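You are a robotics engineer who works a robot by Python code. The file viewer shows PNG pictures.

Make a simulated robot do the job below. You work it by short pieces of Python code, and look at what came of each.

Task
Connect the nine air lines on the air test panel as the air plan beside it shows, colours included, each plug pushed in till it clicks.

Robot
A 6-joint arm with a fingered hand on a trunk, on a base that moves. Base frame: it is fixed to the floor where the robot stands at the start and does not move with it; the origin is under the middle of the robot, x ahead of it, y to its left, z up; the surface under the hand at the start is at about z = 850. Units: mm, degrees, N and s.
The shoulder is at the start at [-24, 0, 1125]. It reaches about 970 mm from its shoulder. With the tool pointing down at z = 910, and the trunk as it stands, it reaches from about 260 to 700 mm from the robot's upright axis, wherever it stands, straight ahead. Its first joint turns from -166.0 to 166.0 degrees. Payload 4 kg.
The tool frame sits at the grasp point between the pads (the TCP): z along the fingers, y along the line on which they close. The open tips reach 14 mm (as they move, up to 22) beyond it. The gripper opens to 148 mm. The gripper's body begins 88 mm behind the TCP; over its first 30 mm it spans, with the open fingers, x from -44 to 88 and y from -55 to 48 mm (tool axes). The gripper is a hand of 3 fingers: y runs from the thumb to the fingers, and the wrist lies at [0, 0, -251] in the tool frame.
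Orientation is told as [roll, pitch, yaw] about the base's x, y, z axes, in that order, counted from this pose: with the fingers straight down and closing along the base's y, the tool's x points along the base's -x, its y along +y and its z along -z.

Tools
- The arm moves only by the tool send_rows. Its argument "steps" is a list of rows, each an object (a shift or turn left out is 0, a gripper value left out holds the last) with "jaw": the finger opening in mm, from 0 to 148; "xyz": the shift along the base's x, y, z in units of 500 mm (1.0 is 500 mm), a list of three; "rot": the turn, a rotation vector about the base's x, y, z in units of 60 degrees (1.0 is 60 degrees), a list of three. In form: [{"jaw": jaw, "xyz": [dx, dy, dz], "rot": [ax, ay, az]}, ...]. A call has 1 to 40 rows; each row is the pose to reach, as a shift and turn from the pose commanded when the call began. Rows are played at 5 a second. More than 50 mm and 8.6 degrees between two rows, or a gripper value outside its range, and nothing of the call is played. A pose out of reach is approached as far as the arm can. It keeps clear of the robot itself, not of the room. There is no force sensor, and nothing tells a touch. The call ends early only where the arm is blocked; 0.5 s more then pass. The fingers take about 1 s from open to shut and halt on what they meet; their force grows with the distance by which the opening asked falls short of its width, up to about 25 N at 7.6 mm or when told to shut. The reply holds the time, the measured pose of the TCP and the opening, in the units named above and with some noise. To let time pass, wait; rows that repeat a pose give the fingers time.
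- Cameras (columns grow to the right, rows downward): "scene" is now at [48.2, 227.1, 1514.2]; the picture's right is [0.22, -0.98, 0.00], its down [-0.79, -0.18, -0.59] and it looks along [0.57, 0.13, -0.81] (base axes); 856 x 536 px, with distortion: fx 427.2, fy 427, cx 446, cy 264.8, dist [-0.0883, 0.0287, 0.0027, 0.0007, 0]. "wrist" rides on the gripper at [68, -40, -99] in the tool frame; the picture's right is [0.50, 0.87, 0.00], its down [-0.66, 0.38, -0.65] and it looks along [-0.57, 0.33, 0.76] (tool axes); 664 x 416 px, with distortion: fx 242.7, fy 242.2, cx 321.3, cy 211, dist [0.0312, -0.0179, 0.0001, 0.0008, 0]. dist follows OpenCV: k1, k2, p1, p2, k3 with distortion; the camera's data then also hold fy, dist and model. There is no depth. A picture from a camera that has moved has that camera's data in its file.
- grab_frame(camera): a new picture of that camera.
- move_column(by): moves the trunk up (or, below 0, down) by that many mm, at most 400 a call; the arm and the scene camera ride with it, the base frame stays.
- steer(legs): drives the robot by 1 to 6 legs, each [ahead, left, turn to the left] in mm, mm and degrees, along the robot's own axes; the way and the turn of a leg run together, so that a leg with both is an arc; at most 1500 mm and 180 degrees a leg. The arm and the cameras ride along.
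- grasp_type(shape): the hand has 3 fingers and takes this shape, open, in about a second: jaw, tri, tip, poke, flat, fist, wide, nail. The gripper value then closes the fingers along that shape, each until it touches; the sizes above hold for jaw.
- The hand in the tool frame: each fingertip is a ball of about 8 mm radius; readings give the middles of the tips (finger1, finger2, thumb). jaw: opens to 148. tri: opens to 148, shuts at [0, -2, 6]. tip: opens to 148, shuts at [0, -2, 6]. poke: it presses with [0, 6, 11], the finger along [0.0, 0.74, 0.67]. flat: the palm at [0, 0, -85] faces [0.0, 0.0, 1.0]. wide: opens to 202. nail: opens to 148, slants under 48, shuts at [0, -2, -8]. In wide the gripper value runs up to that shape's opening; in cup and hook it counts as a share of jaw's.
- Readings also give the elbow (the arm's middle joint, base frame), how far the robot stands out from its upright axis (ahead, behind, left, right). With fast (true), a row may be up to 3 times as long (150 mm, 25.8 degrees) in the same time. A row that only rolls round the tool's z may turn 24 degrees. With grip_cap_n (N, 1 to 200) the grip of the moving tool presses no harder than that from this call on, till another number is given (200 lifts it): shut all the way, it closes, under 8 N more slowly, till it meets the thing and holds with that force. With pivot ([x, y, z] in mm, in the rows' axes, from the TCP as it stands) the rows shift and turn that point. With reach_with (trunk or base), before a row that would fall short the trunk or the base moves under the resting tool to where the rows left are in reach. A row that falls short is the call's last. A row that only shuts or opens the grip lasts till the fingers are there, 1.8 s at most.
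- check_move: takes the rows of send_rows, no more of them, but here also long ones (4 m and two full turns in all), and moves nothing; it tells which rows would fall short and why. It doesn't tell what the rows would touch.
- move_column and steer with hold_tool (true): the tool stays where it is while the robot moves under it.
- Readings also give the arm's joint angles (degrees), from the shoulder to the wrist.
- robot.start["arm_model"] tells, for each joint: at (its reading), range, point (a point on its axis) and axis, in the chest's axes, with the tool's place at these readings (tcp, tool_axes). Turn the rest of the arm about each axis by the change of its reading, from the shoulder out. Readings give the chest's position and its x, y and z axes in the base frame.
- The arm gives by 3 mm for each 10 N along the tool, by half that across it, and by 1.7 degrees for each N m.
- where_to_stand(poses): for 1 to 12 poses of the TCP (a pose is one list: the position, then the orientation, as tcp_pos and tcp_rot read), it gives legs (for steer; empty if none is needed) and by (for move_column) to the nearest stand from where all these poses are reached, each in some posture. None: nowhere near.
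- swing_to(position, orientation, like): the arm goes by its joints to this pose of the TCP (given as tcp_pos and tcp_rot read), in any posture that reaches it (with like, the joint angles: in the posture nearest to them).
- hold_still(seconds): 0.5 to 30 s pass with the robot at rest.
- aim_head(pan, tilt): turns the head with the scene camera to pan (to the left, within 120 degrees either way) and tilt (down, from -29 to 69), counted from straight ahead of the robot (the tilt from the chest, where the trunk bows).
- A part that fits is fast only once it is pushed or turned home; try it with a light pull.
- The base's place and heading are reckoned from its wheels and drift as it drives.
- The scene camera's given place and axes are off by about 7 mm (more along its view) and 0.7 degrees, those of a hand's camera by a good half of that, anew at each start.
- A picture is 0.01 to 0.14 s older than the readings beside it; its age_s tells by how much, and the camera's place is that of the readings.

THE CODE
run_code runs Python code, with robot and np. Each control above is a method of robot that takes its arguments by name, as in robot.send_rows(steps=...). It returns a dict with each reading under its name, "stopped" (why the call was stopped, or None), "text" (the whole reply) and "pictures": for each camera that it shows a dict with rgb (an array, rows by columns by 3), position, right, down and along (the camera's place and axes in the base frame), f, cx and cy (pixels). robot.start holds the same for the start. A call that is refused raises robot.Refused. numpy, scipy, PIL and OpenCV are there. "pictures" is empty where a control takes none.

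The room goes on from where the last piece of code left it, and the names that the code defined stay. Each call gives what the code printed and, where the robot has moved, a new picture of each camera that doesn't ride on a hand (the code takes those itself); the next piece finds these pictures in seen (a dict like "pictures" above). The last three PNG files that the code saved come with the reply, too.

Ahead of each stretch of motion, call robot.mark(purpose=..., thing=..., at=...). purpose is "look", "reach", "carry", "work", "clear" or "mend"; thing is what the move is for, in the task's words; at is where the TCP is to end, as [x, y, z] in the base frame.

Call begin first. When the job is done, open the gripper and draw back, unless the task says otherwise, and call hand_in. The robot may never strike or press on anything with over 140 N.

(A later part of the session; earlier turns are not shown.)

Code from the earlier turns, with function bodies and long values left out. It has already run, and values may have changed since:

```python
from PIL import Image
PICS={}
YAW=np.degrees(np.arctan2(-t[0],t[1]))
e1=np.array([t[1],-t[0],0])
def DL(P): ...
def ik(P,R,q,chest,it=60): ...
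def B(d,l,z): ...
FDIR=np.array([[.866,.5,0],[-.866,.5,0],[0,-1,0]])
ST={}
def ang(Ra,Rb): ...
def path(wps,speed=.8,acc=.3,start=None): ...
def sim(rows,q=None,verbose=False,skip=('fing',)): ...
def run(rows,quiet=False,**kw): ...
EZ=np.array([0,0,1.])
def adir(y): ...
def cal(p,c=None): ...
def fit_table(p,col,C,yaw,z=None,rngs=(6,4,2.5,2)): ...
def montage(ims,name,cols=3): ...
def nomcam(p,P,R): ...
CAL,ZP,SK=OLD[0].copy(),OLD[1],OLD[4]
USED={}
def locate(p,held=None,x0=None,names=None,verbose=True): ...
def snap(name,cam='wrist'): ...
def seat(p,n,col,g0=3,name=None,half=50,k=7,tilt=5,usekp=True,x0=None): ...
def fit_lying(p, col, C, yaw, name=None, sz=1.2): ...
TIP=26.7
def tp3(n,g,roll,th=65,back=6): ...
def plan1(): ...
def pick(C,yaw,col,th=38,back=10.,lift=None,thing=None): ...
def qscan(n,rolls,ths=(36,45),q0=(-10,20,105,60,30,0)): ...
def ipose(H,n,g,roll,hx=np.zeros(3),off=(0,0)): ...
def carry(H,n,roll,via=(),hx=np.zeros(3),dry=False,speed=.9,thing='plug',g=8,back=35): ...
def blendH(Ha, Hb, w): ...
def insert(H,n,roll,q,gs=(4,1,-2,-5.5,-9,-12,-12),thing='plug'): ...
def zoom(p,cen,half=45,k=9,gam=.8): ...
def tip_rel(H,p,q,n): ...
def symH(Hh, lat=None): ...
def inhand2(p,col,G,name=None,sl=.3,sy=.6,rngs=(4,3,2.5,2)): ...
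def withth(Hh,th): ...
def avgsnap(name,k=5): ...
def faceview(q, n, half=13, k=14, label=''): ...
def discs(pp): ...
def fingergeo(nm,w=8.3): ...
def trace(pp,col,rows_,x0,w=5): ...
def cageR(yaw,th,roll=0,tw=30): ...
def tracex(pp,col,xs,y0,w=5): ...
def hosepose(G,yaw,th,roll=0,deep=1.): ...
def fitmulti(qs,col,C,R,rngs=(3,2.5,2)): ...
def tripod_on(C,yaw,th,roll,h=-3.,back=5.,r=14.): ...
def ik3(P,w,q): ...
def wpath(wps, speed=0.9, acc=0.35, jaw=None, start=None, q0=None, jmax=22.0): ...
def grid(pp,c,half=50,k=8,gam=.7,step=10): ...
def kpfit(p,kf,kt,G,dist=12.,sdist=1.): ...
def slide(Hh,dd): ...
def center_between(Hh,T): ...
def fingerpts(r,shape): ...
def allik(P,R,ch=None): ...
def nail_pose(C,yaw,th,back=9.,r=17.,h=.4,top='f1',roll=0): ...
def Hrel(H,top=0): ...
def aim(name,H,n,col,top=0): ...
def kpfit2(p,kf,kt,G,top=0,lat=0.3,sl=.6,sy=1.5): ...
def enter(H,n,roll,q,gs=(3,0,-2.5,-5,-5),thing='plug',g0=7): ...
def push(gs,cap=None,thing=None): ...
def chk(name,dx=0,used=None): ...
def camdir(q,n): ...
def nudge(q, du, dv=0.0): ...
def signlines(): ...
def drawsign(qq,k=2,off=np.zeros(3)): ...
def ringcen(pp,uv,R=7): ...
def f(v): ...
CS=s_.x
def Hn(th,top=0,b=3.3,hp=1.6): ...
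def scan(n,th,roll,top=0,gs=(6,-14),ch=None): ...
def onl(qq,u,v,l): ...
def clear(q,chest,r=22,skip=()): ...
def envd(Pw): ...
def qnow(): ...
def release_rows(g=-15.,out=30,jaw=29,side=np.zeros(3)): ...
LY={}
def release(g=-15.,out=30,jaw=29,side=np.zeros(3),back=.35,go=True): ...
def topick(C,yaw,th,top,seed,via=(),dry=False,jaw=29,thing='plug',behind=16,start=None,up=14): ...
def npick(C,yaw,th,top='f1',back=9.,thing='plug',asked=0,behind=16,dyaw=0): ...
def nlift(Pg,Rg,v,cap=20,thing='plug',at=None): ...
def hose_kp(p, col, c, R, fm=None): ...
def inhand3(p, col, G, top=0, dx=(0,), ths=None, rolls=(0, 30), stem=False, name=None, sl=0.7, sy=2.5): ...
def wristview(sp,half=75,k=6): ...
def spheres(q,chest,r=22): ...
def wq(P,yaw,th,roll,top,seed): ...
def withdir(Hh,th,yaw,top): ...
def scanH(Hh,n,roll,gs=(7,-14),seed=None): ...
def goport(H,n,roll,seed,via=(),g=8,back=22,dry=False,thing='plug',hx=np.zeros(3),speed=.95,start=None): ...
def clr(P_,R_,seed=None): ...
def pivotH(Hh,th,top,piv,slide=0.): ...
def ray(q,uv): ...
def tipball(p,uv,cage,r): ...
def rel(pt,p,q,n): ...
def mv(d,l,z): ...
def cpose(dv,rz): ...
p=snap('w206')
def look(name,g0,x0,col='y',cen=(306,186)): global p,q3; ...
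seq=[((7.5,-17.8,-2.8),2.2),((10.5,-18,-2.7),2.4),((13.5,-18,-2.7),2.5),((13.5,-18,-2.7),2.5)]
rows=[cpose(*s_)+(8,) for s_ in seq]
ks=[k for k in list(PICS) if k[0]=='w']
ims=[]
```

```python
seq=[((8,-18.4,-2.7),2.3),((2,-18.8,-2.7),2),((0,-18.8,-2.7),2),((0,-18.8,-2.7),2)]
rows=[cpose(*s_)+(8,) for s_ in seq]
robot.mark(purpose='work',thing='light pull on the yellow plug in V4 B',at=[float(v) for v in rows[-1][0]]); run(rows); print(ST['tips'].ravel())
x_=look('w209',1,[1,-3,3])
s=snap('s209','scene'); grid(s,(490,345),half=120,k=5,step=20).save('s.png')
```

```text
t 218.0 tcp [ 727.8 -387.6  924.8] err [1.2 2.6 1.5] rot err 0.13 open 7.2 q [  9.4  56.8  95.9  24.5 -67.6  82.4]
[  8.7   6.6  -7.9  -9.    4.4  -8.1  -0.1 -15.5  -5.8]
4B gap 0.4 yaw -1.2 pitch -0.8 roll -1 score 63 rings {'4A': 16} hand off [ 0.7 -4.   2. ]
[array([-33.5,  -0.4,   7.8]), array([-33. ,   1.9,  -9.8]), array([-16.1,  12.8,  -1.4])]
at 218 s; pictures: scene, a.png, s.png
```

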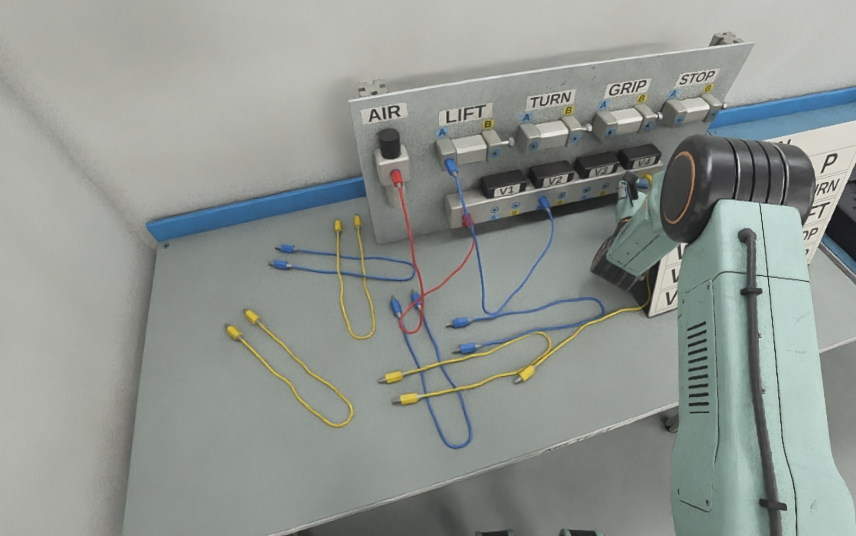

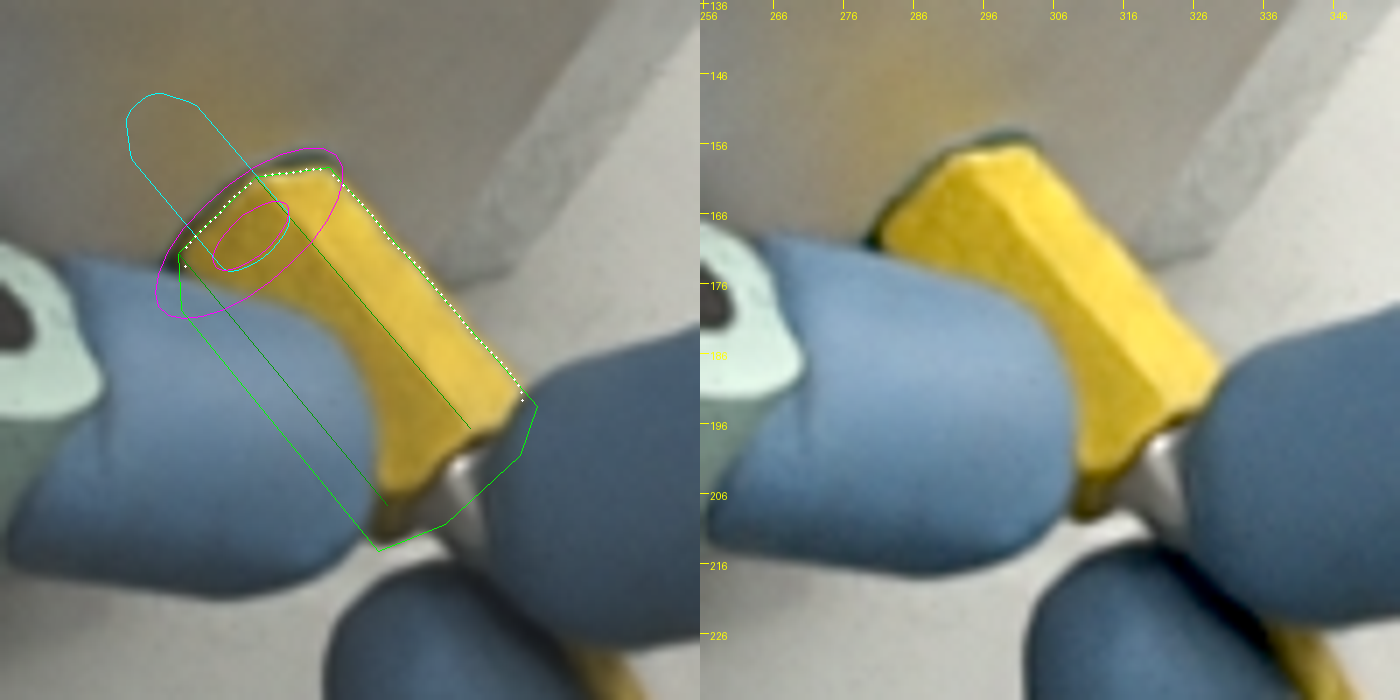

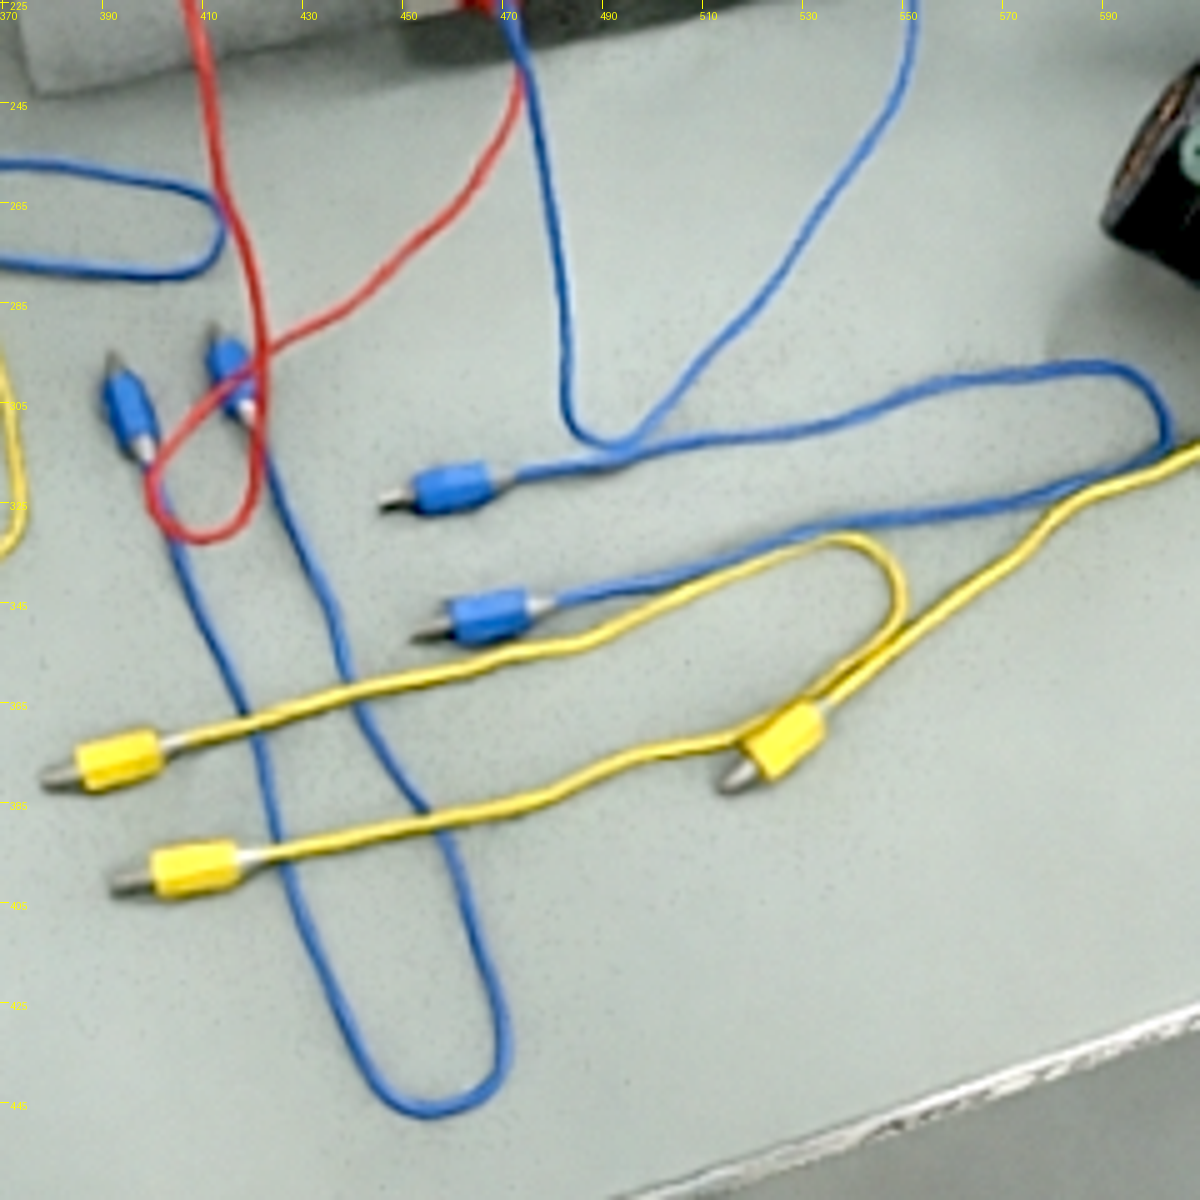

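```python
USED['4B']=1.
cs=cal(s,CS)
for k,col in (('B3a','b'),('B3b','b'),('Y3a','y'),('Y3b','y')):
    r_=fit_table(cs,col,*LY[k]); LY[k]=(r_[0],r_[1]); print(k,DL(r_[0]),r_[1]-YAW,r_[3])
def onz(cs,uv,z):
    d=ray(cs,np.array(uv,float)); return cs['position']+d*(z-cs['position'][2])/d[2]
def ond(cs,uv,dd):
    d=ray(cs,np.array(uv,float)); return cs['position']+d*(dd-cs['position']@e1)/(d@e1)
r_=fit_table(cs,'y',onz(cs,(527,372),ZP),YAW+105); LY['Y4a']=(r_[0],r_[1]); print('Y4a',DL(r_[0]),r_[1]-YAW)
for uv in ((458,180),(463,200),(472,230),(477,250),(481,280),(483,305),(492,313)):
    print(uv,[DL(onz(cs,uv,z)).round() for z in (1060,1020,980,940,900,855)])
for uv in ((552,225),(548,248),(530,272),(510,297),(495,312)): print('2A',uv,[DL(onz(cs,uv,z)).round() for z in (900,875,855)])
```

```text
B3a [526.   81.8 859.9] 85.1265343637279 0.7340459585797753
B3b [576.8  78.4 859.9] 86.06808655132882 0.1292290412127737
Y3a [470.6 200.2 859.9] 82.94078880253413 0.1919495807604846
Y3b [512.8 214.3 859.9] 89.25651739822668 0.1882574783508729
Y4a [455.    4.7 859.9] 107.21397956936086
(458, 180) [array([ 719.,   40., 1060.]), array([ 760.,   26., 1020.]), array([802.,  11., 980.]), array([843.,  -3., 940.]), array([884., -18., 900.]), array([930., -34., 855.])]
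(463, 200) [array([ 674.,   47., 1060.]), array([ 711.,   33., 1020.]), array([749.,  19., 980.]), array([786.,   5., 940.]), array([824.,  -9., 900.]), array([866., -24., 855.])]
(472, 230) [array([ 612.,   54., 1060.]), array([ 644.,   41., 1020.]), array([677.,  27., 980.]), array([709.,  14., 940.]), array([741.,   1., 900.]), array([777., -14., 855.])]
(477, 250) [array([ 575.,   60., 1060.]), array([ 604.,   47., 1020.]), array([633.,  34., 980.]), array([662.,  21., 940.]), array([691.,   8., 900.]), array([724.,  -6., 855.])]
(481, 280) [array([ 526.,   72., 1060.]), array([ 551.,   60., 1020.]), array([576.,  48., 980.]), array([600.,  36., 940.]), array([625.,  24., 900.]), array([653.,  11., 855.])]
(483, 305) [array([ 489.,   82., 1060.]), array([ 511.,   72., 1020.]), array([532.,  61., 980.]), array([554.,  50., 940.]), array([576.,  39., 900.]), array([600.,  26., 855.])]
(492, 313) [array([ 475.,   76., 1060.]), array([ 495.,   64., 1020.]), array([516.,  53., 980.]), array([536.,  41., 940.]), array([556.,  30., 900.]), array([579.,  17., 855.])]
2A (552, 225) [array([ 707., -155.,  900.]), array([ 726., -169.,  875.]), array([ 741., -181.,  855.])]
2A (548, 248) [array([ 656., -122.,  900.]), array([ 673., -135.,  875.]), array([ 687., -146.,  855.])]
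2A (530, 272) [array([615., -66., 900.]), array([631., -77., 875.]), array([643., -86., 855.])]
2A (510, 297) [array([577., -12., 900.]), array([590., -20., 875.]), array([601., -27., 855.])]
2A (495, 312) [array([557.,  24., 900.]), array([569.,  17., 875.]), array([580.,  11., 855.])]
at 218 s; pictures: none, as the robot has not moved
```

```python
HOSE={'LA':[(722,44,1068),(700,41,1045),(668,33,1000),(650,27,955),(630,23,895),(600,24,860),(579,17,855)],
      'AIR':[(722,134,1068),(700,135,1045),(672,137,1000),(655,138,950),(635,140,895),(600,145,865)],
      '2A':[(722,-148,928),(690,-142,905),(655,-115,870),(620,-55,855)]}
def hosepts():
    o=[];nm=[]
    for k,v in HOSE.items():
        v=np.array(v,float)
        for a,b in zip(v[:-1],v[1:]):
            for t in np.linspace(0,1,max(2,int(np.linalg.norm(b-a)/5))): o.append(B(*(a+(b-a)*t))); nm.append(k)
    return np.array(o),nm
def hclear(rows,q=None,show=False):
    q=ST['q'] if q is None else q; HP,hn=hosepts(); out={}
    for i,(P,R,j) in enumerate(rows):
        q,e=ik(P,R,q,ST['ch']); S,nm=spheres(q,ST['ch'],(j+16)/2); D=np.linalg.norm(S[:,None,:3]-HP[None],axis=2)-S[:,3:4]-2
        for k in HOSE:
            m=np.array([x==k for x in hn]); Dk=D[:,m]; a=np.unravel_index(Dk.argmin(),Dk.shape)
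            if k not in out or Dk[a]<out[k][0]: out[k]=(round(float(Dk[a])),str(nm[a[0]]),i)
    print('hoses',out)
C,yw=LY['B3b']; th=38
Pg,Rg=nail_pose(C,yw,th,back=8.5,top='th'); Pa=Pg+[0,0,16]-adir(yw)*2; qa=ik(Pa,Rg,[0,25,136,57,41,15],ST['ch'])[0]; print(DL(Pg),qa)
P0=ST['cP']; R0_=ST['cR']
rel_rows=[(P0+mv(-3,1.5,0),R0_,14),(P0+mv(-8,9,0),R0_,18)]
st=(rel_rows[-1][0],R0_); 
vv=[(B(708,-335,938),[0,0,0,33,-69,84]),(B(700,-290,958),[0,0,0,42,-66,85]),(B(668,-205,987),[0,0,0,50,-44,91]),(B(560,-85,992),[0,0,0,38,-8,105]),(B(522,20,958),None),(B(540,72,915),qa+[0,0,0,-1,-4,5]),(Pa+[0,0,10]-e1*6,qa),(Pa,qa)]
rows=rel_rows+wpath(vv,jaw=29,start=st,speed=.97,acc=.4); rows[-1]=(Pa,Rg,29)
rows=[(a,b,min(c,14+4*i)) for i,(a,b,c) in enumerate(rows)]
sim(rows,verbose=True,skip=('fing0',)); hclear(rows); hclear([(Pg,Rg,10)],qa)
```

```text
[577.   81.7 857.2] [ -4.4  36.5 111.1  55.2  47.   34.7]
0 [ 723.6 -388.8  923.3] [  9.5  56.8  96.4  24.5 -68.   82.6] 0.0 1 (3, 'manif', 'fing2t')
1 [ 718.6 -381.2  923.3] [  9.   56.3  98.2  24.8 -69.2  82.9] 0.0 2 (7, 'manif', 'fing2t')
2 [ 714.2 -363.3  928.4] [  7.   54.2 101.1  27.9 -69.2  83.3] 0.0 3 (9, 'manif', 'fing2t')
3 [ 706.7 -328.1  940.8] [  2.8  50.2 105.9  34.4 -68.9  84.2] 0.0 7 (14, 'manif', 'fing2t')
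4 [ 699.2 -286.4  959.4] [ -2.2  44.3 110.7  42.5 -65.6  85.1] 0.0 8 (21, 'manif', 'fing2t')
5 [ 689.4 -254.1  973.2] [ -4.9  37.7 115.3  46.7 -58.6  87. ] 0.0 7 (39, 'manif', 'fing2t')
6 [ 679.2 -228.5  982.4] [ -6.3  31.8 118.9  49.1 -51.   89. ] 0.0 8 (48, 'cyl', 'fing4t')
7 [ 666.2 -201.8  987.2] [ -7.   26.5 122.5  50.  -43.1  91.3] 0.0 8 (48, 'sign', 'fing4a')
8 [ 644.6 -174.1  989.1] [ -7.   20.9 127.2  48.1 -35.1  94.7] 0.0 8 (47, 'sign', 'fing4a')
9 [ 616.1 -146.4  990.5] [ -6.3  15.2 132.1  44.4 -26.8  98.9] 0.0 8 (57, 'sign', 'fing4a')
10 [ 585.5 -117.5  991.6] [ -5.6   9.7 136.2  40.4 -17.9 102.8] 0.0 9 (78, 'sign', 'fing4a')
11 [560.8 -86.5 992. ] [ -5.4   5.6 138.4  38.1  -8.4 104.9] 0.0 9 (104, 'sign', 'fing4a')
12 [546.9 -58.3 989.2] [ -5.8   3.9 138.3  37.   -0.2 103.1] 0.0 8 (122, 'table', 'fing2b')
13 [537.6 -37.6 983.6] [ -6.    3.9 137.9  40.6   5.6  94. ] 0.0 9 (120, 'table', 'fing2b')
14 [530.6 -20.1 977.2] [ -6.1   4.7 137.1  42.7  10.6  85.8] 0.0 8 (116, 'table', 'fing1b')
15 [525.5  -3.9 970. ] [ -6.    6.  136.1  44.9  15.4  77.3] 0.0 8 (110, 'table', 'fing1b')
16 [522.5  12.  962.1] [ -5.7   8.1 134.5  46.9  20.4  69. ] 0.0 8 (103, 'table', 'fing1b')
17 [522.4  28.5 953.4] [ -5.3  11.2 132.2  48.8  26.   61.5] 0.0 8 (95, 'table', 'fing1b')
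18 [525.3  44.3 943.7] [ -4.8  15.1 129.2  50.7  31.8  54. ] 0.0 7 (86, 'table', 'fing1b')
19 [530.7  59.1 932.1] [ -4.3  19.8 125.7  52.6  37.5  46.6] 0.0 7 (74, 'table', 'fing1b')
20 [540.6  72.4 914.1] [ -3.9  26.  121.   54.3  43.2  39.4] 0.0 7 (54, 'table', 'fing1a')
21 [566.1  79.4 888.8] [ -4.1  33.3 114.   55.2  46.8  34.9] 0.0 7 (28, 'table', 'fing1b')
22 [576.9  79.7 873.2] [ -4.4  36.5 111.1  55.2  47.   34.7] 0.0 3 (12, 'table', 'fing1b')
rows 23 end q [ -4.4  36.5 111.1  55.2  47.   34.7] max dq 9 max err 0.0 clear (3, 'manif', 'fing2t', 0)
hoses {'LA': (-12, 'fing4a', 22), 'AIR': (53, 'fing1t', 22), '2A': (66, 'fing5t', 4)}
hoses {'LA': (-6, 'fing4a', 0), 'AIR': (47, 'fing2t', 0), '2A': (69, 'fing5a', 0)}
at 218 s; pictures: none, as the robot has not moved
```

```python
robot.mark(purpose='clear',thing='yellow line plug at V4 B',at=[float(v) for v in rows[4][0]]); 
def runm(parts,**kw):
    # parts: (purpose,thing,rows)
    for pu,th_,rs in parts:
        robot.mark(purpose=pu,thing=th_,at=[float(v) for v in rs[-1][0]]); r=run(rs,**kw)
        if r['stopped']: return r
run(rows[:2],quiet=True)
robot.mark(purpose='reach',thing='blue line plug',at=[float(v) for v in Pg]); run(rows[2:]+[rows[-1]])
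p=snap('b3b1'); r_=fit_lying(p,'b',C,yw,'a.png',sz=.6); Image.fromarray(p['rgb']).resize((1328,832),Image.BICUBIC).save('w.png')
s=snap('s210','scene'); grid(s,(560,260),half=140,k=4,step=20).save('s.png')
```

```text
t 223.8 tcp [575.6  80.6 874.8] err [-1.3  0.8  1.6] rot err 0.16 open 28.2 q [ -4.4  36.1 111.4  55.1  46.9  34.9]
plug [578.8  76.1 860.5] yaw 85.2 edges 79 14 True rms 0.17
at 226 s; pictures: scene, a.png, w.png, s.png
```

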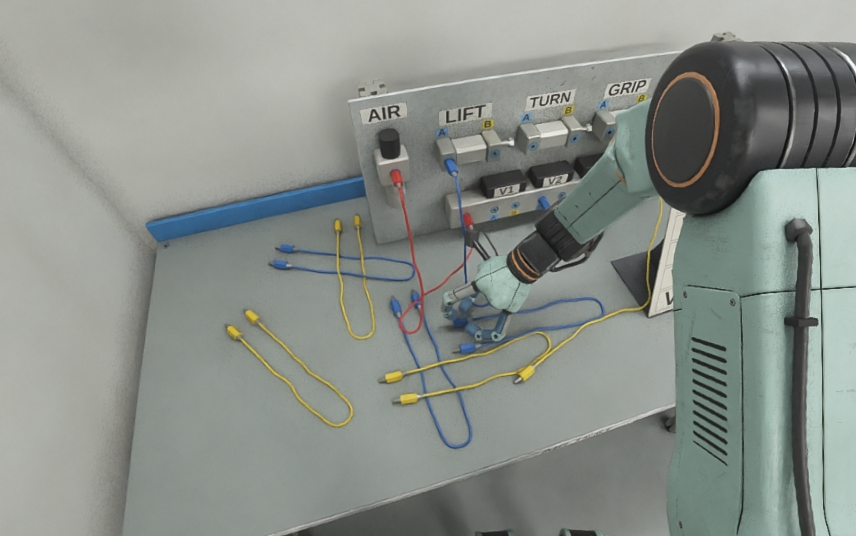

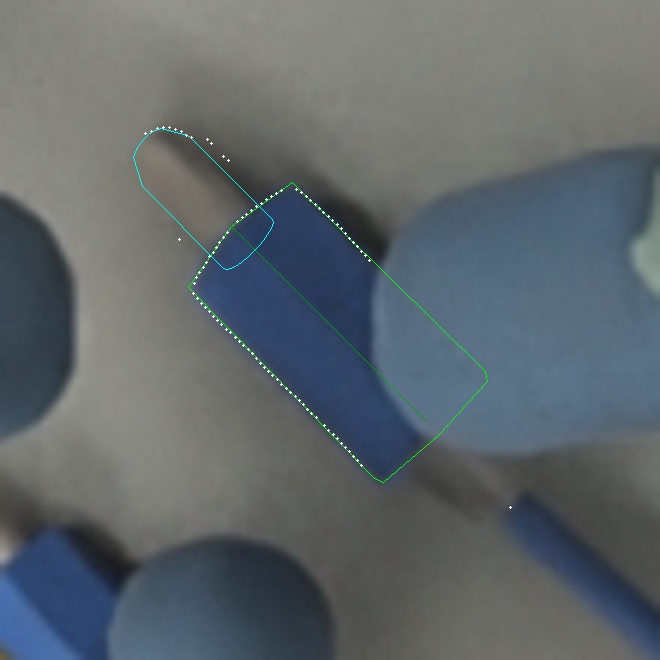

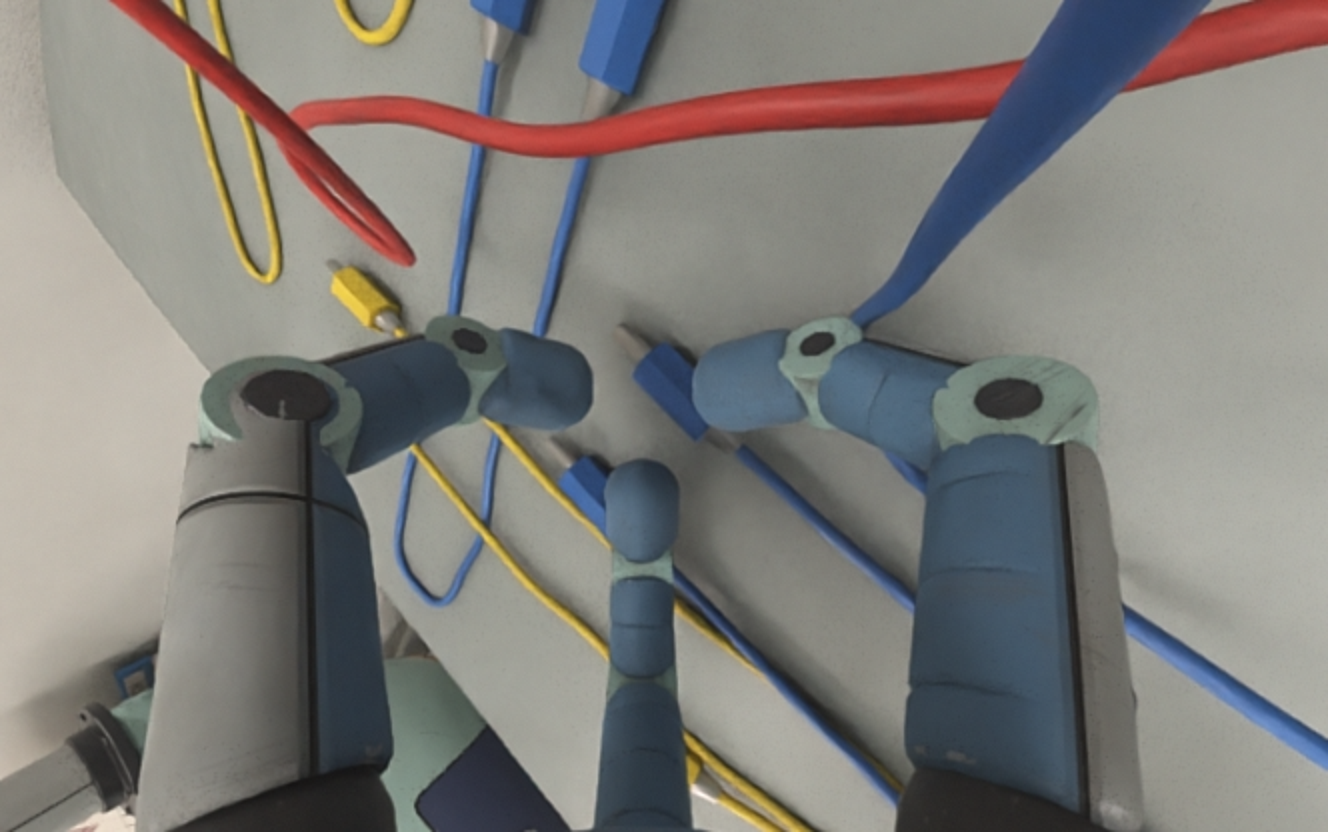

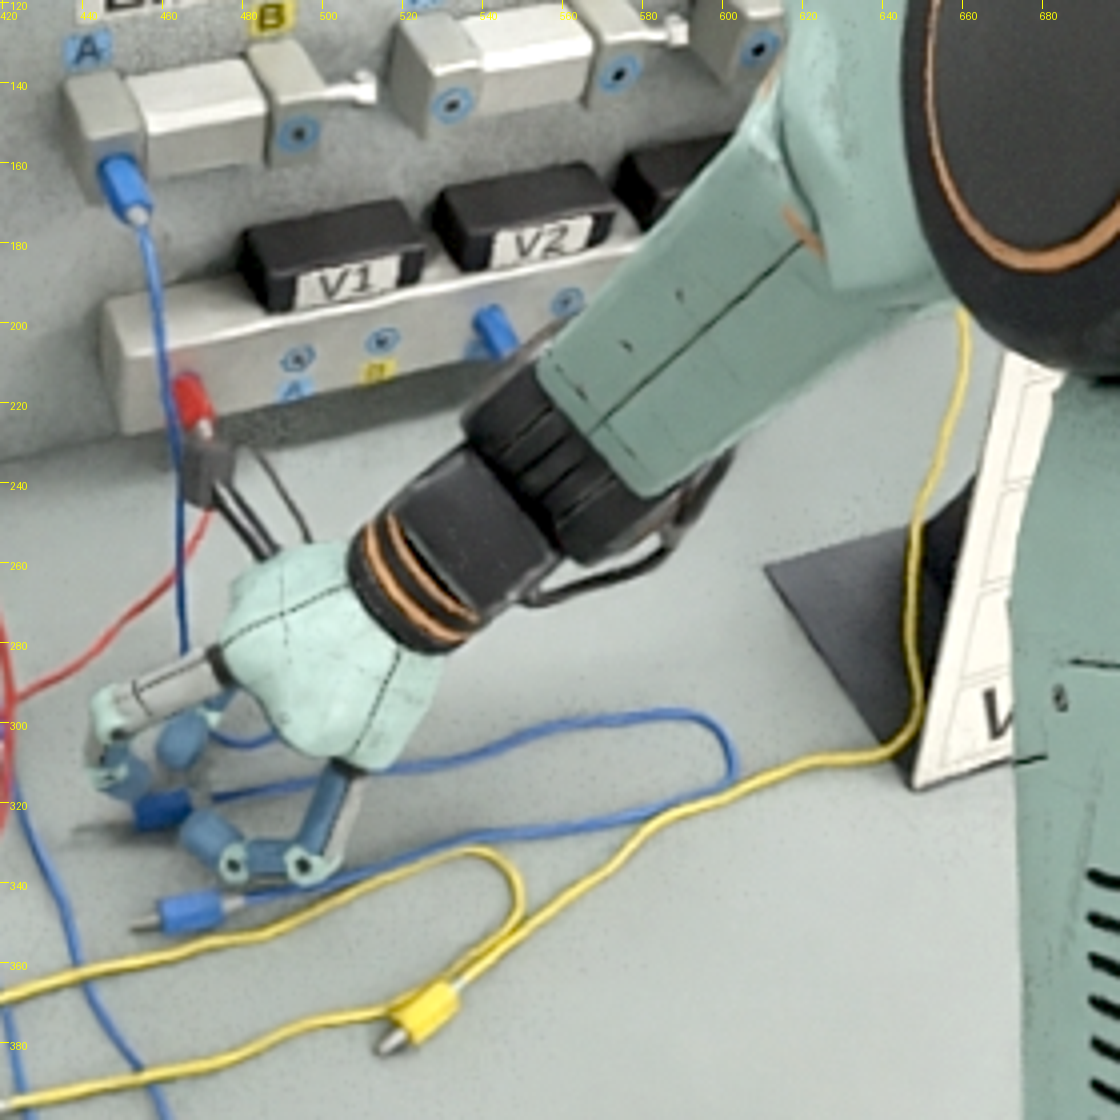

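```python
C,yw=r_[0].copy(),r_[1]; C[2]=ZP; C+=B(.5,.5,0)*-1*np.array([1,1,0])*0
Pg,Rg,H0=npick(C,yw,38,'th',back=7.5,thing='blue line plug',asked=5,behind=2)
p=snap('b3b2'); Hc,im=inhand3(p,'b',H0,2,ths=(38,44))
montage([im,grid(p,(322,190),half=50,k=7)],'a.png',2); Image.fromarray(p['rgb']).resize((1328,832),Image.BICUBIC).save('w.png')
```

```text
t 228.0 tcp [578.8  79.8 858.5] err [-0.4 -0.6  2.9] rot err 0.32 open 11.9 q [ -4.6  38.2 111.   57.1  45.4  33.2]
closed [ 13.3   4.8  -8.1 -14.2   6.1  -7.9  -0.7 -12.   -8.2]
fit c [-1.   0.4 -1.8] yaw 0.0 th 37.5 tip [20.2  0.4 14.4] tips [ -6.8 -13.7   2.7  -7.7  13.8   1.8   6.5   0.3  13. ] score [15, 15, 15, 15]
at 228 s; pictures: scene, a.png, w.png
```

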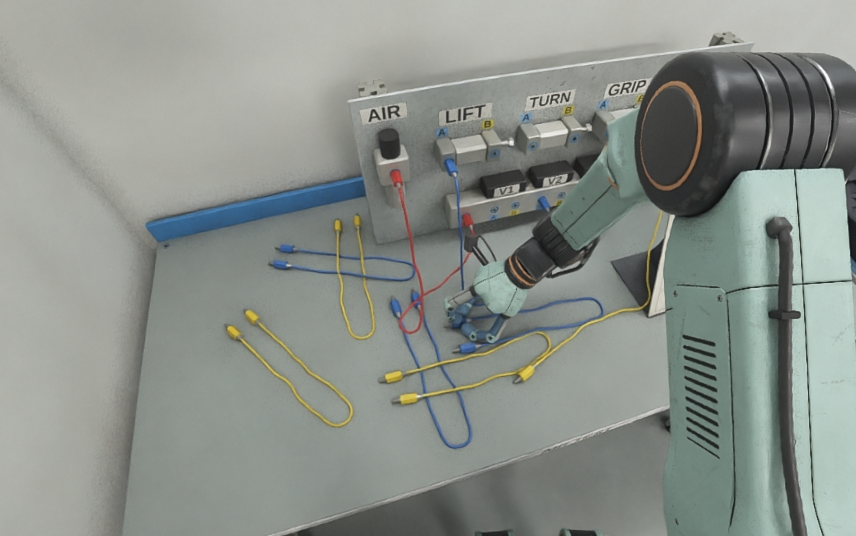

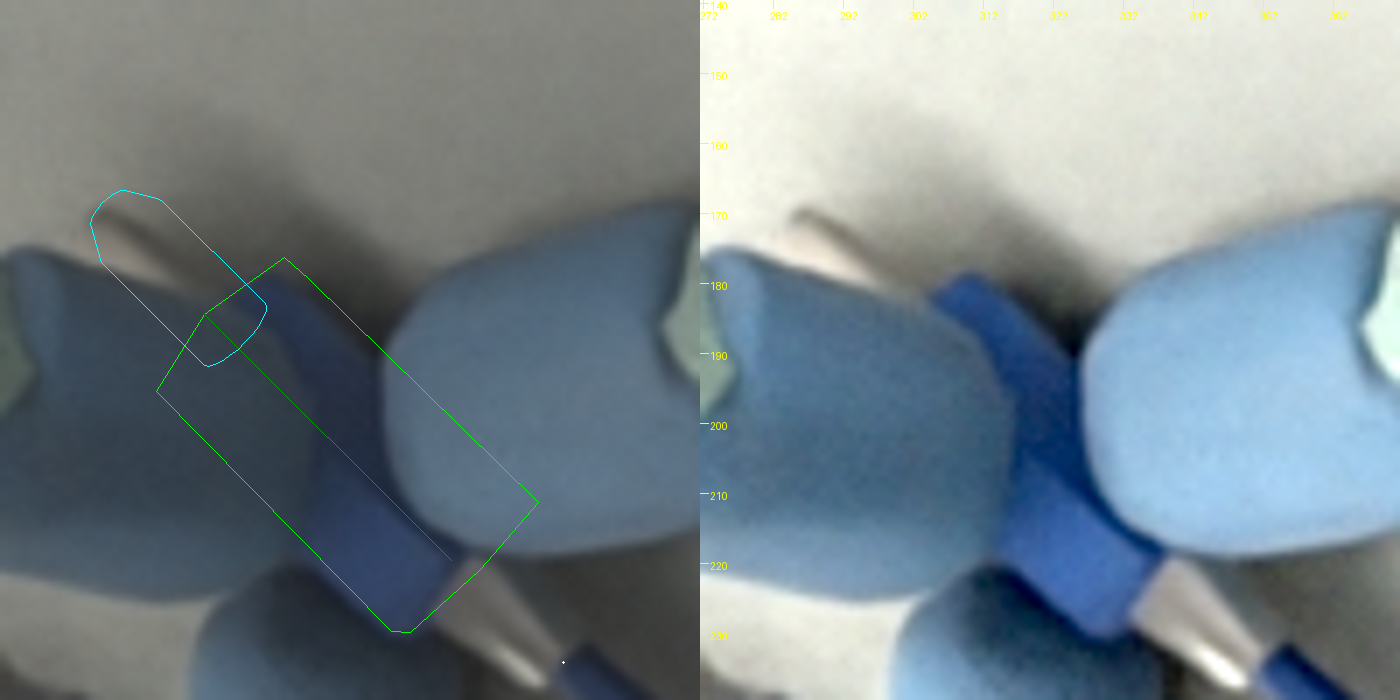

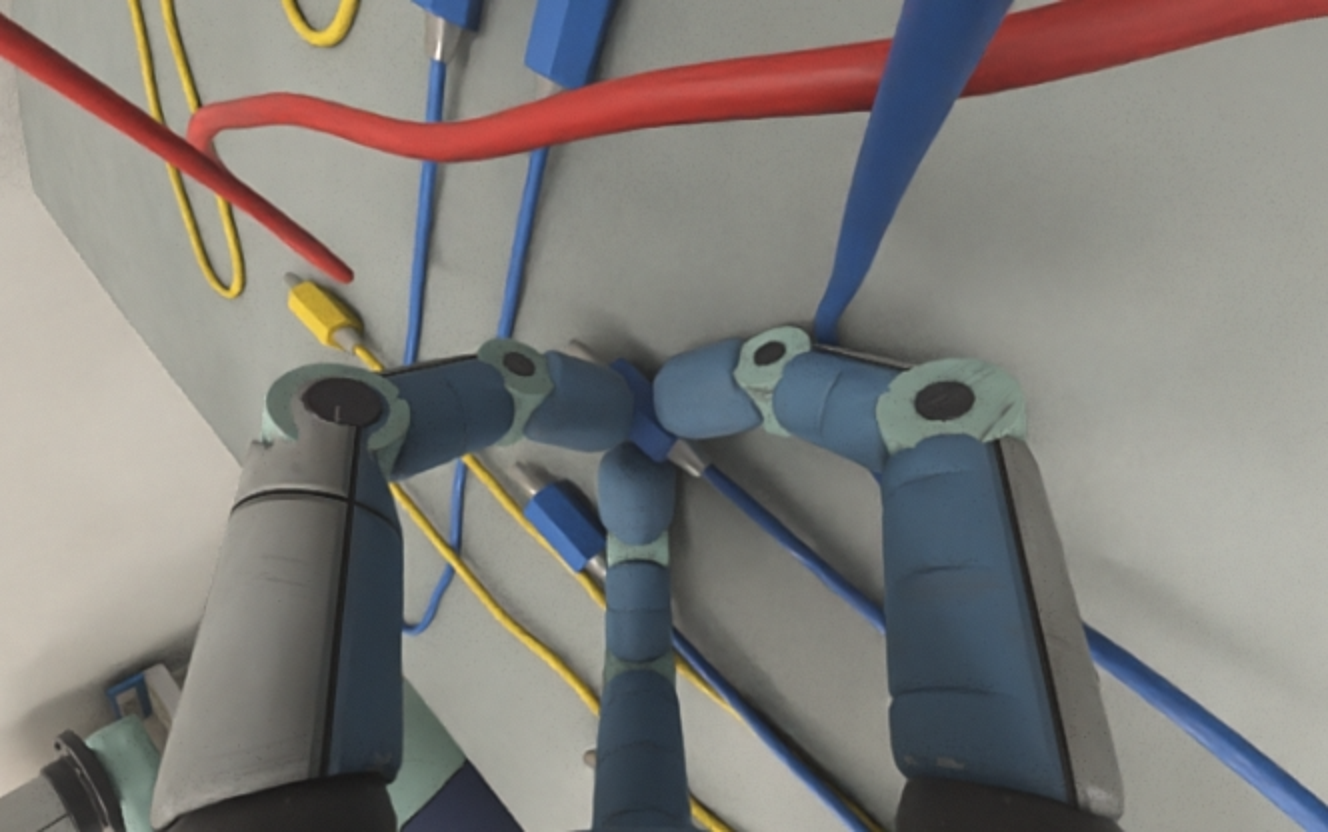

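```python
n='4A'; Hg=pivotH(Hc,45,2,(ST['tips'][0]+ST['tips'][1])/2)
for r in (72,76,80,84): print(r,scanH(Hg,n,r))
ro=79
P1,R1=ipose(Hg,n,8,ro); q1=ik(P1,R1,[5,52,100,30,-66,85],ST['ch'])[0]; print(DL(P1),q1)
q0=qnow(); P0=ST['cP']
vv=[(P0+[0,0,10],q0),(P0+B(-22,-4,32),q0),(B(528,40,935),None),(B(528,-15,968),None),(B(560,-85,988),[0,0,0,38,-8,100])]
rows=[(P0+[0,0,4],ST['cR'],5)]+wpath(vv,speed=.9,acc=.3,start=(P0+[0,0,4],ST['cR'])); sim([(a,b,12) for a,b,_ in rows]); hclear([(a,b,12) for a,b,_ in rows[4:]])
robot.mark(purpose='carry',thing='blue line plug to V4 A',at=[float(v) for v in P1]); run(rows+[rows[-1]],grip_cap_n=20); print(ST['tips'].ravel())
p=snap('b3b3'); Hb,im=inhand3(p,'b',Hg,2,ths=(42,48,54))
montage([im,grid(p,(322,190),half=50,k=7)],'a.png',2)
```

```text
72 [[(12, 'sign', 'cable'), (23, 'table', 'fing4b')], [(21, 'sign', 'cable'), (23, 'table', 'fing4b')]]
76 [[(16, 'sign', 'cable'), (21, 'table', 'fing4b')], [(21, 'table', 'fing4b'), (25, 'sign', 'cable')]]
80 [[(20, 'sign', 'cable'), (20, 'table', 'fing4b')], [(20, 'table', 'fing4b'), (29, 'sign', 'cable')]]
84 [[(19, 'table', 'fing4b'), (23, 'sign', 'cable')], [(19, 'table', 'fing4b'), (32, 'sign', 'cable')]]
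[ 719.2 -347.9  927.3] [  7.4  52.2 103.7  22.4 -66.5  92.4]
rows 14 end q [ -5.5   6.1 138.2  38.1  -8.   99.9] max dq 7 max err 0.0 clear (55, 'table', 'hand-92', 0)
hoses {'LA': (61, 'cam', 0), 'AIR': (116, 'fing1t', 0), '2A': (109, 'fing4a', 0)}
t 231.8 tcp [558.9 -82.7 989.4] err [-1.1  2.3  1.4] rot err 0.19 open 7.3 q [ -5.4   5.6 138.2  39.9  -7.4  97.9]
[ 13.2   1.9  -5.9 -13.7   6.6  -7.2  -0.1  -7.  -12.6]
fit c [ 0.8  0.2 -2.5] yaw 6.6 th 19.7 tip [25.8  3.3  6.5] tips [ -5.2 -13.    1.8  -7.   14.3   2.6   2.4  -0.9  11.6] score [23, 15, 10, 6]
at 232 s; pictures: scene, a.png
```

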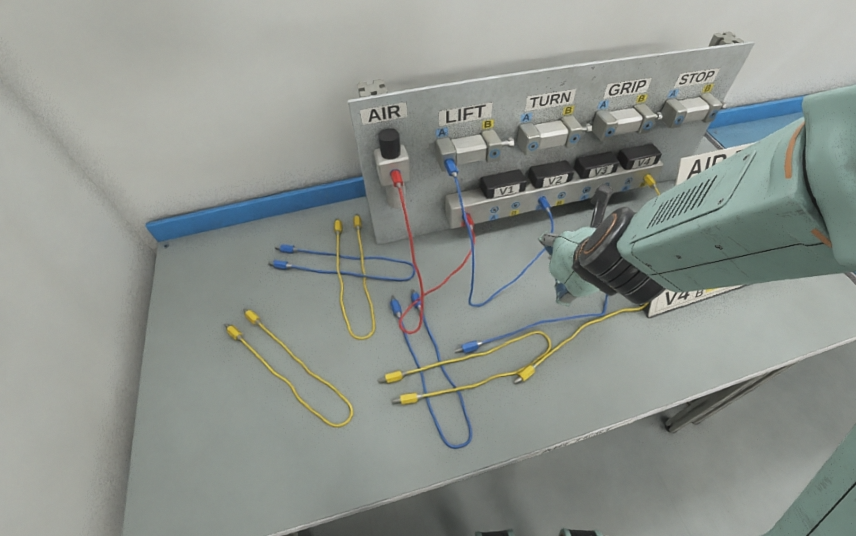

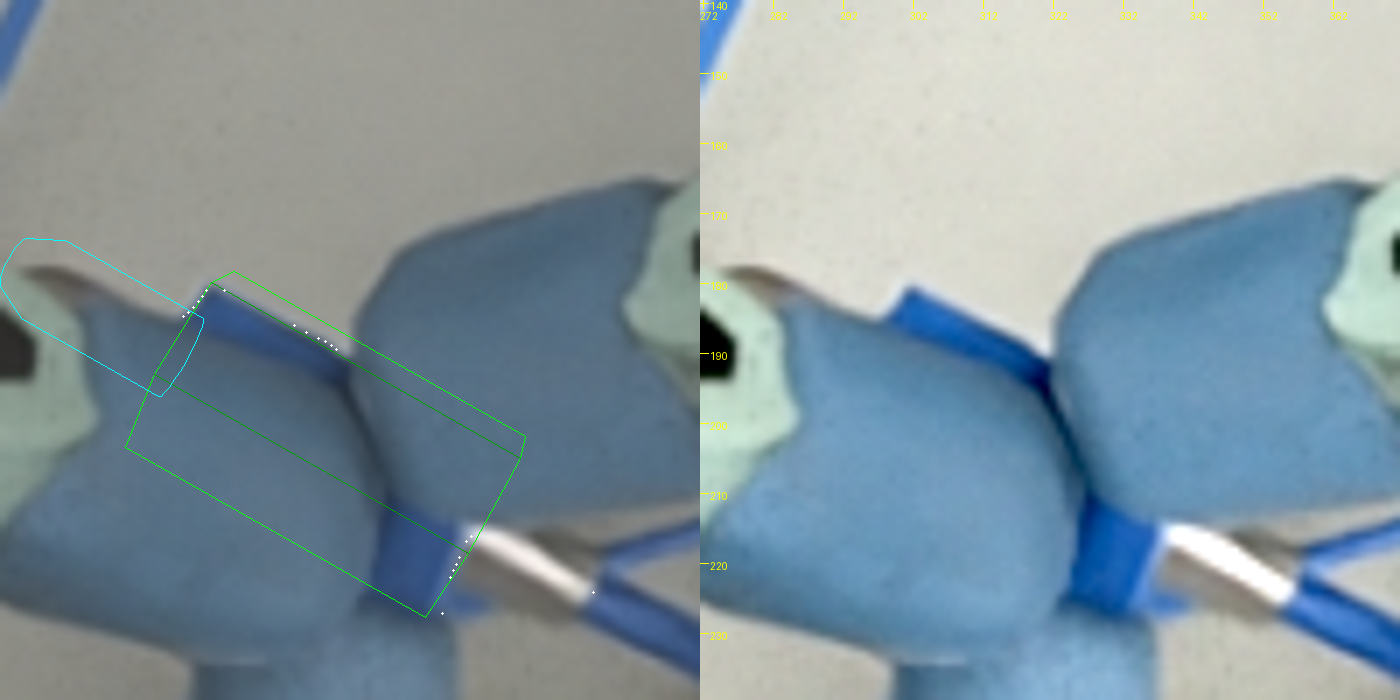

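```python
ro=82; Hq=pivotH(Hc,47,2,(p['tips'][0]+p['tips'][1])/2); print(scanH(Hq,n,ro,gs=(13,7,-9)))
via=[(B(668,-205,985),[0,0,0,46,-44,91]),(B(698,-290,950),[0,0,0,32,-62,89])]
rows=goport(Hq,n,ro,[7,52,103,22,-66,90],via=via,back=0,g=12,dry=1)
goport(Hq,n,ro,[7,52,103,22,-66,90],via=via,back=0,g=12,thing='blue line plug to V4 A'); print(ST['tips'].ravel())
p=snap('b3b4'); H2,im=inhand3(p,'b',Hc,2,ths=(22,35,48,60))
q=locate(p,held=H2); print(tip_rel(H2,p,q,n))
montage([im,grid(p,(312,186),half=50,k=7)],'a.png',2); Image.fromarray(p['rgb']).resize((1328,832),Image.BICUBIC).save('w.png')
```

```text
[[(11, 'sign', 'cable'), (19, 'table', 'fing4b')], [(15, 'sign', 'cable'), (19, 'table', 'fing4b')], [(19, 'table', 'fing4b'), (21, 'sign', 'cable')]]
rows 10 end q [  8.4  53.3 104.4  19.1 -70.2  92.1] max dq 9 max err 0.0 clear (12, 'sign', 'cable', 9)
rows 10 end q [  8.4  53.3 104.4  19.1 -70.2  92.1] max dq 9 max err 0.0 clear (12, 'sign', 'cable', 9)
t 234.9 tcp [ 714.3 -346.4  929.3] err [-0.9  1.4  2. ] rot err 0.15 open 7.2 q [  8.3  52.8 105.1  19.1 -70.3  92.1]
[ 12.2   1.8  -6.9 -12.9   5.   -7.4   0.6  -8.7 -12.2]
fit c [ 1.9  0.8 -4.5] yaw 3.6 th 34.6 tip [23.9  2.5 10.7] tips [ -5.3 -12.7  -0.7  -6.6  12.5  -1.    1.1  -2.   10.1] score [24, 22, 21, 19]
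hand off [-1.7 -1.9  2.5  0.3 -0.  -0. ] sd [0.1 0.1 0.2] {'3A': 25, '3B': 46, '4A': 48} score 106
(array([-14. ,   9.1,   2. ]), array([ 12.1,  -1.7, -31.6]))
at 235 s; pictures: scene, a.png, w.png
```

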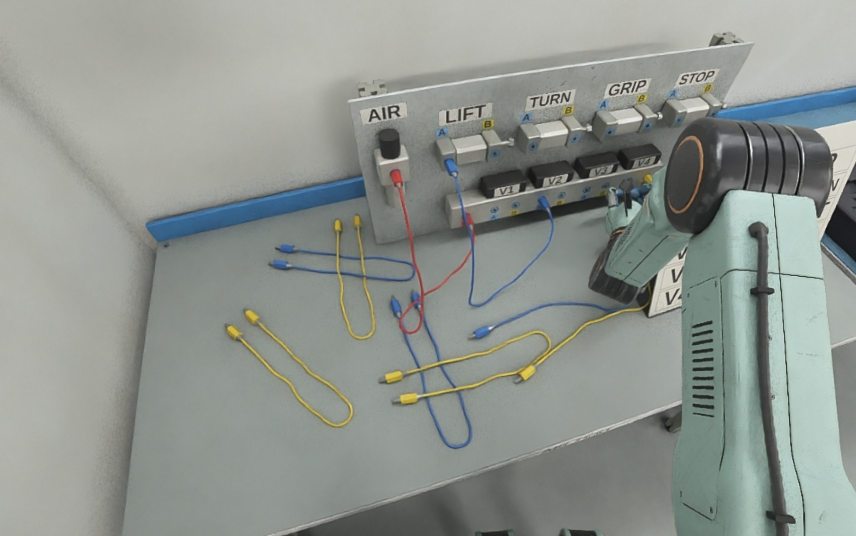

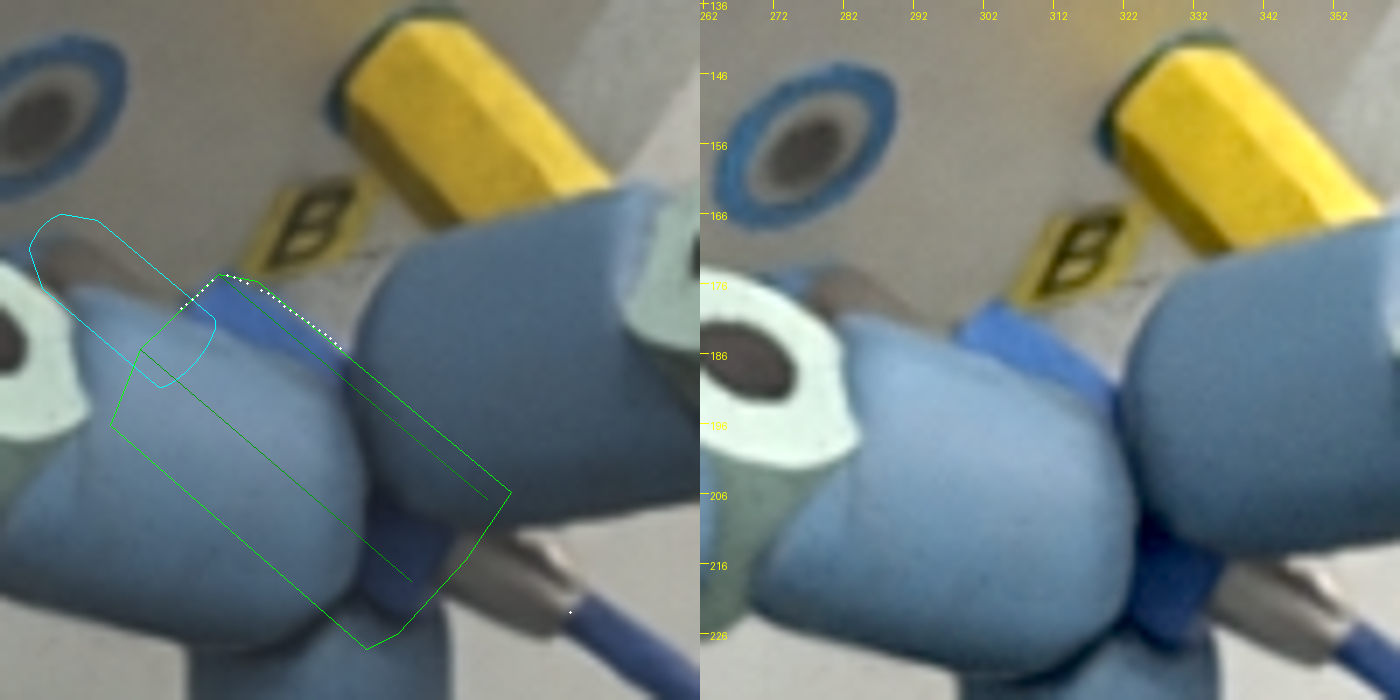

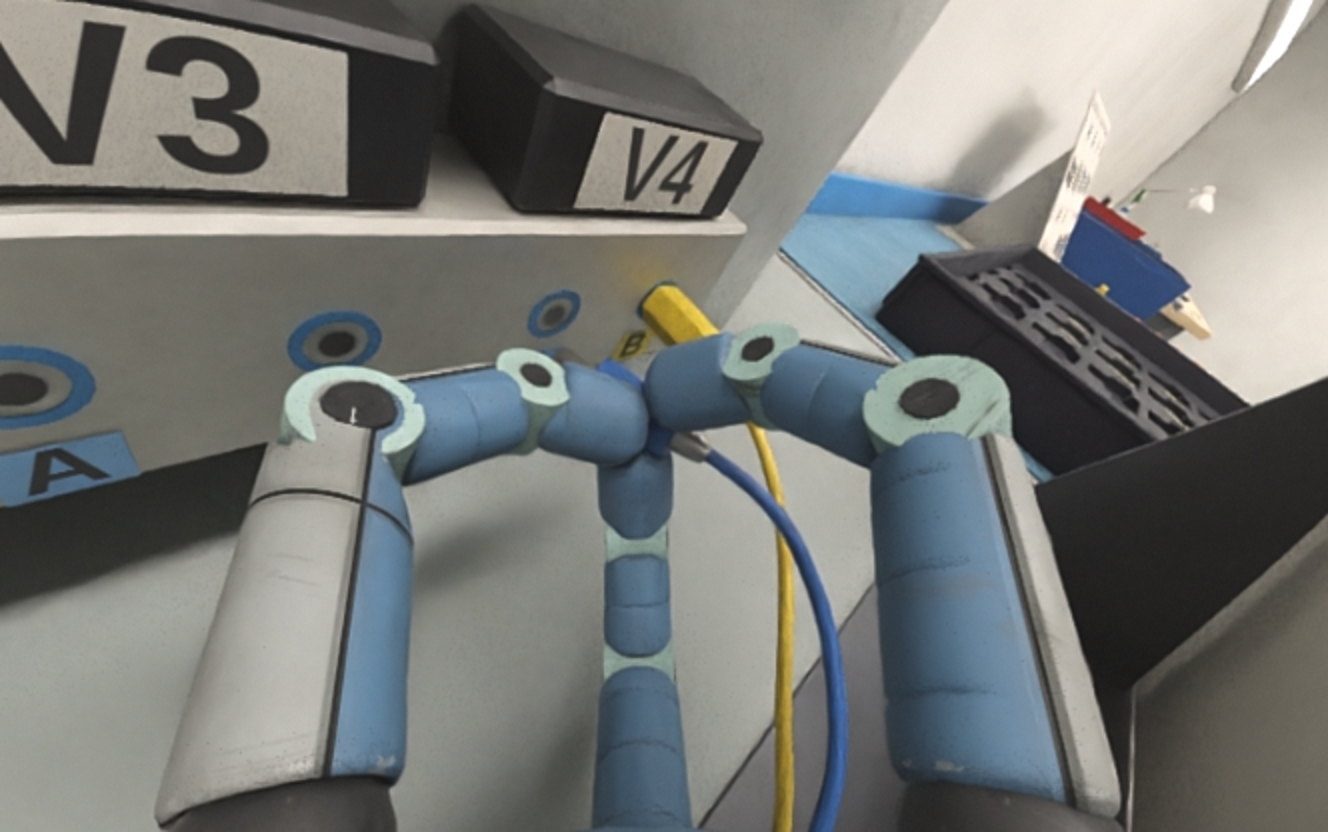

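```python
qq=nomcam(p,np.zeros(3),np.eye(3)); CAMT=qq['position'].copy()
def tocam(Hh,k):
    t=Hh[0]+Hh[1][:,0]*10; u=CAMT-t; return Hh[0]+u/np.linalg.norm(u)*k,Hh[1]
J=[]
for uv,x0,rad in (((268,187),8,8.3),((179,202),10,11.5)):
    d=ray(qq,np.array(uv,float)); t=(x0-qq['position'][0])/d[0]; X=qq['position']+d*t; X[0]=0; J.append((X,rad)); print(X)
Ht=tocam(H2,2.5); print(Hrel(Ht,2)); tip=Ht[0]+Ht[1][:,0]*TIP
for th in (35,39,43,47):
    a=FDIR[2]*np.cos(np.radians(th))+EZ*np.sin(np.radians(th)); print(th,'lead of tip over joints',[round(float((tip-X)@a-rad),1) for X,rad in J])
```

```text
[  0.  -29.  -18.7]
[  0.  -52.2 -45.2]
c [ 2.5 -0.5 -6.5] yaw 3.6 th 34.6 tip [24.4  1.1  8.6]
35 lead of tip over joints [3.7, -3.4]
39 lead of tip over joints [5.4, 0.8]
43 lead of tip over joints [7.0, 4.9]
47 lead of tip over joints [8.6, 8.9]
at 235 s; pictures: none, as the robot has not moved
```

```python
ro=82; Hh=withdir(Ht,45,2.5,2); hx=B(*q['x'][:3])
P1,R1=ipose(Hh,n,3,ro,hx); R1=q['dR'].T@R1; print(DL(P1),ang(R1,ST['cR']),clr(P1,R1))
rows=path([(P1,R1,5)],speed=.3,acc=.2)
robot.mark(purpose='work',thing='blue line plug into V4 A',at=[float(v) for v in P1]); run(rows+[rows[-1]]); print(ST['tips'].ravel())
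p=snap('b3b5'); H3,im=inhand3(p,'b',H2,2,ths=(30,38))
q=locate(p,held=H3,x0=q['x']); Ht=tocam(H3,2.5); print(tip_rel(Ht,p,q,n))
montage([im,faceview(q,n,k=27).resize((700,700))],'a.png',2); grid(p,(300,186),half=50,k=8).save('g.png')
```

```text
[ 726.8 -357.5  922.4] 3.8495443936849596 [(3, 'manif', 'fing2t'), (13, 'table', 'fing4b'), (17, 'sign', 'cable'), (19, 'plugs', 'fing0a')]
t 236.0 tcp [ 724.7 -356.8  925.1] err [-2.1  0.7  2.7] rot err 0.1 open 7.1 q [  7.8  54.4 101.   22.3 -68.2  93.5]
[ 12.2   1.8  -6.9 -12.9   5.   -7.4   0.6  -8.7 -12.2]
fit c [ 1.5  0.5 -3.5] yaw 4.5 th 19.4 tip [26.6  2.6  5.4] tips [ -5.2 -12.4   1.8  -6.4  12.9   1.9   3.8  -1.7  10.6] score [40, 39, 37, 34]
hand off [-1.4 -2.6  3.1  0.1 -0.2 -0.3] sd [0.1 0.1 0.2] {'3B': 23, '4A': 28} score 46
(array([-4.5,  4.8,  1.5]), array([ 24.7,   2.3, -69.1]))
at 236 s; pictures: scene, a.png, g.png
```

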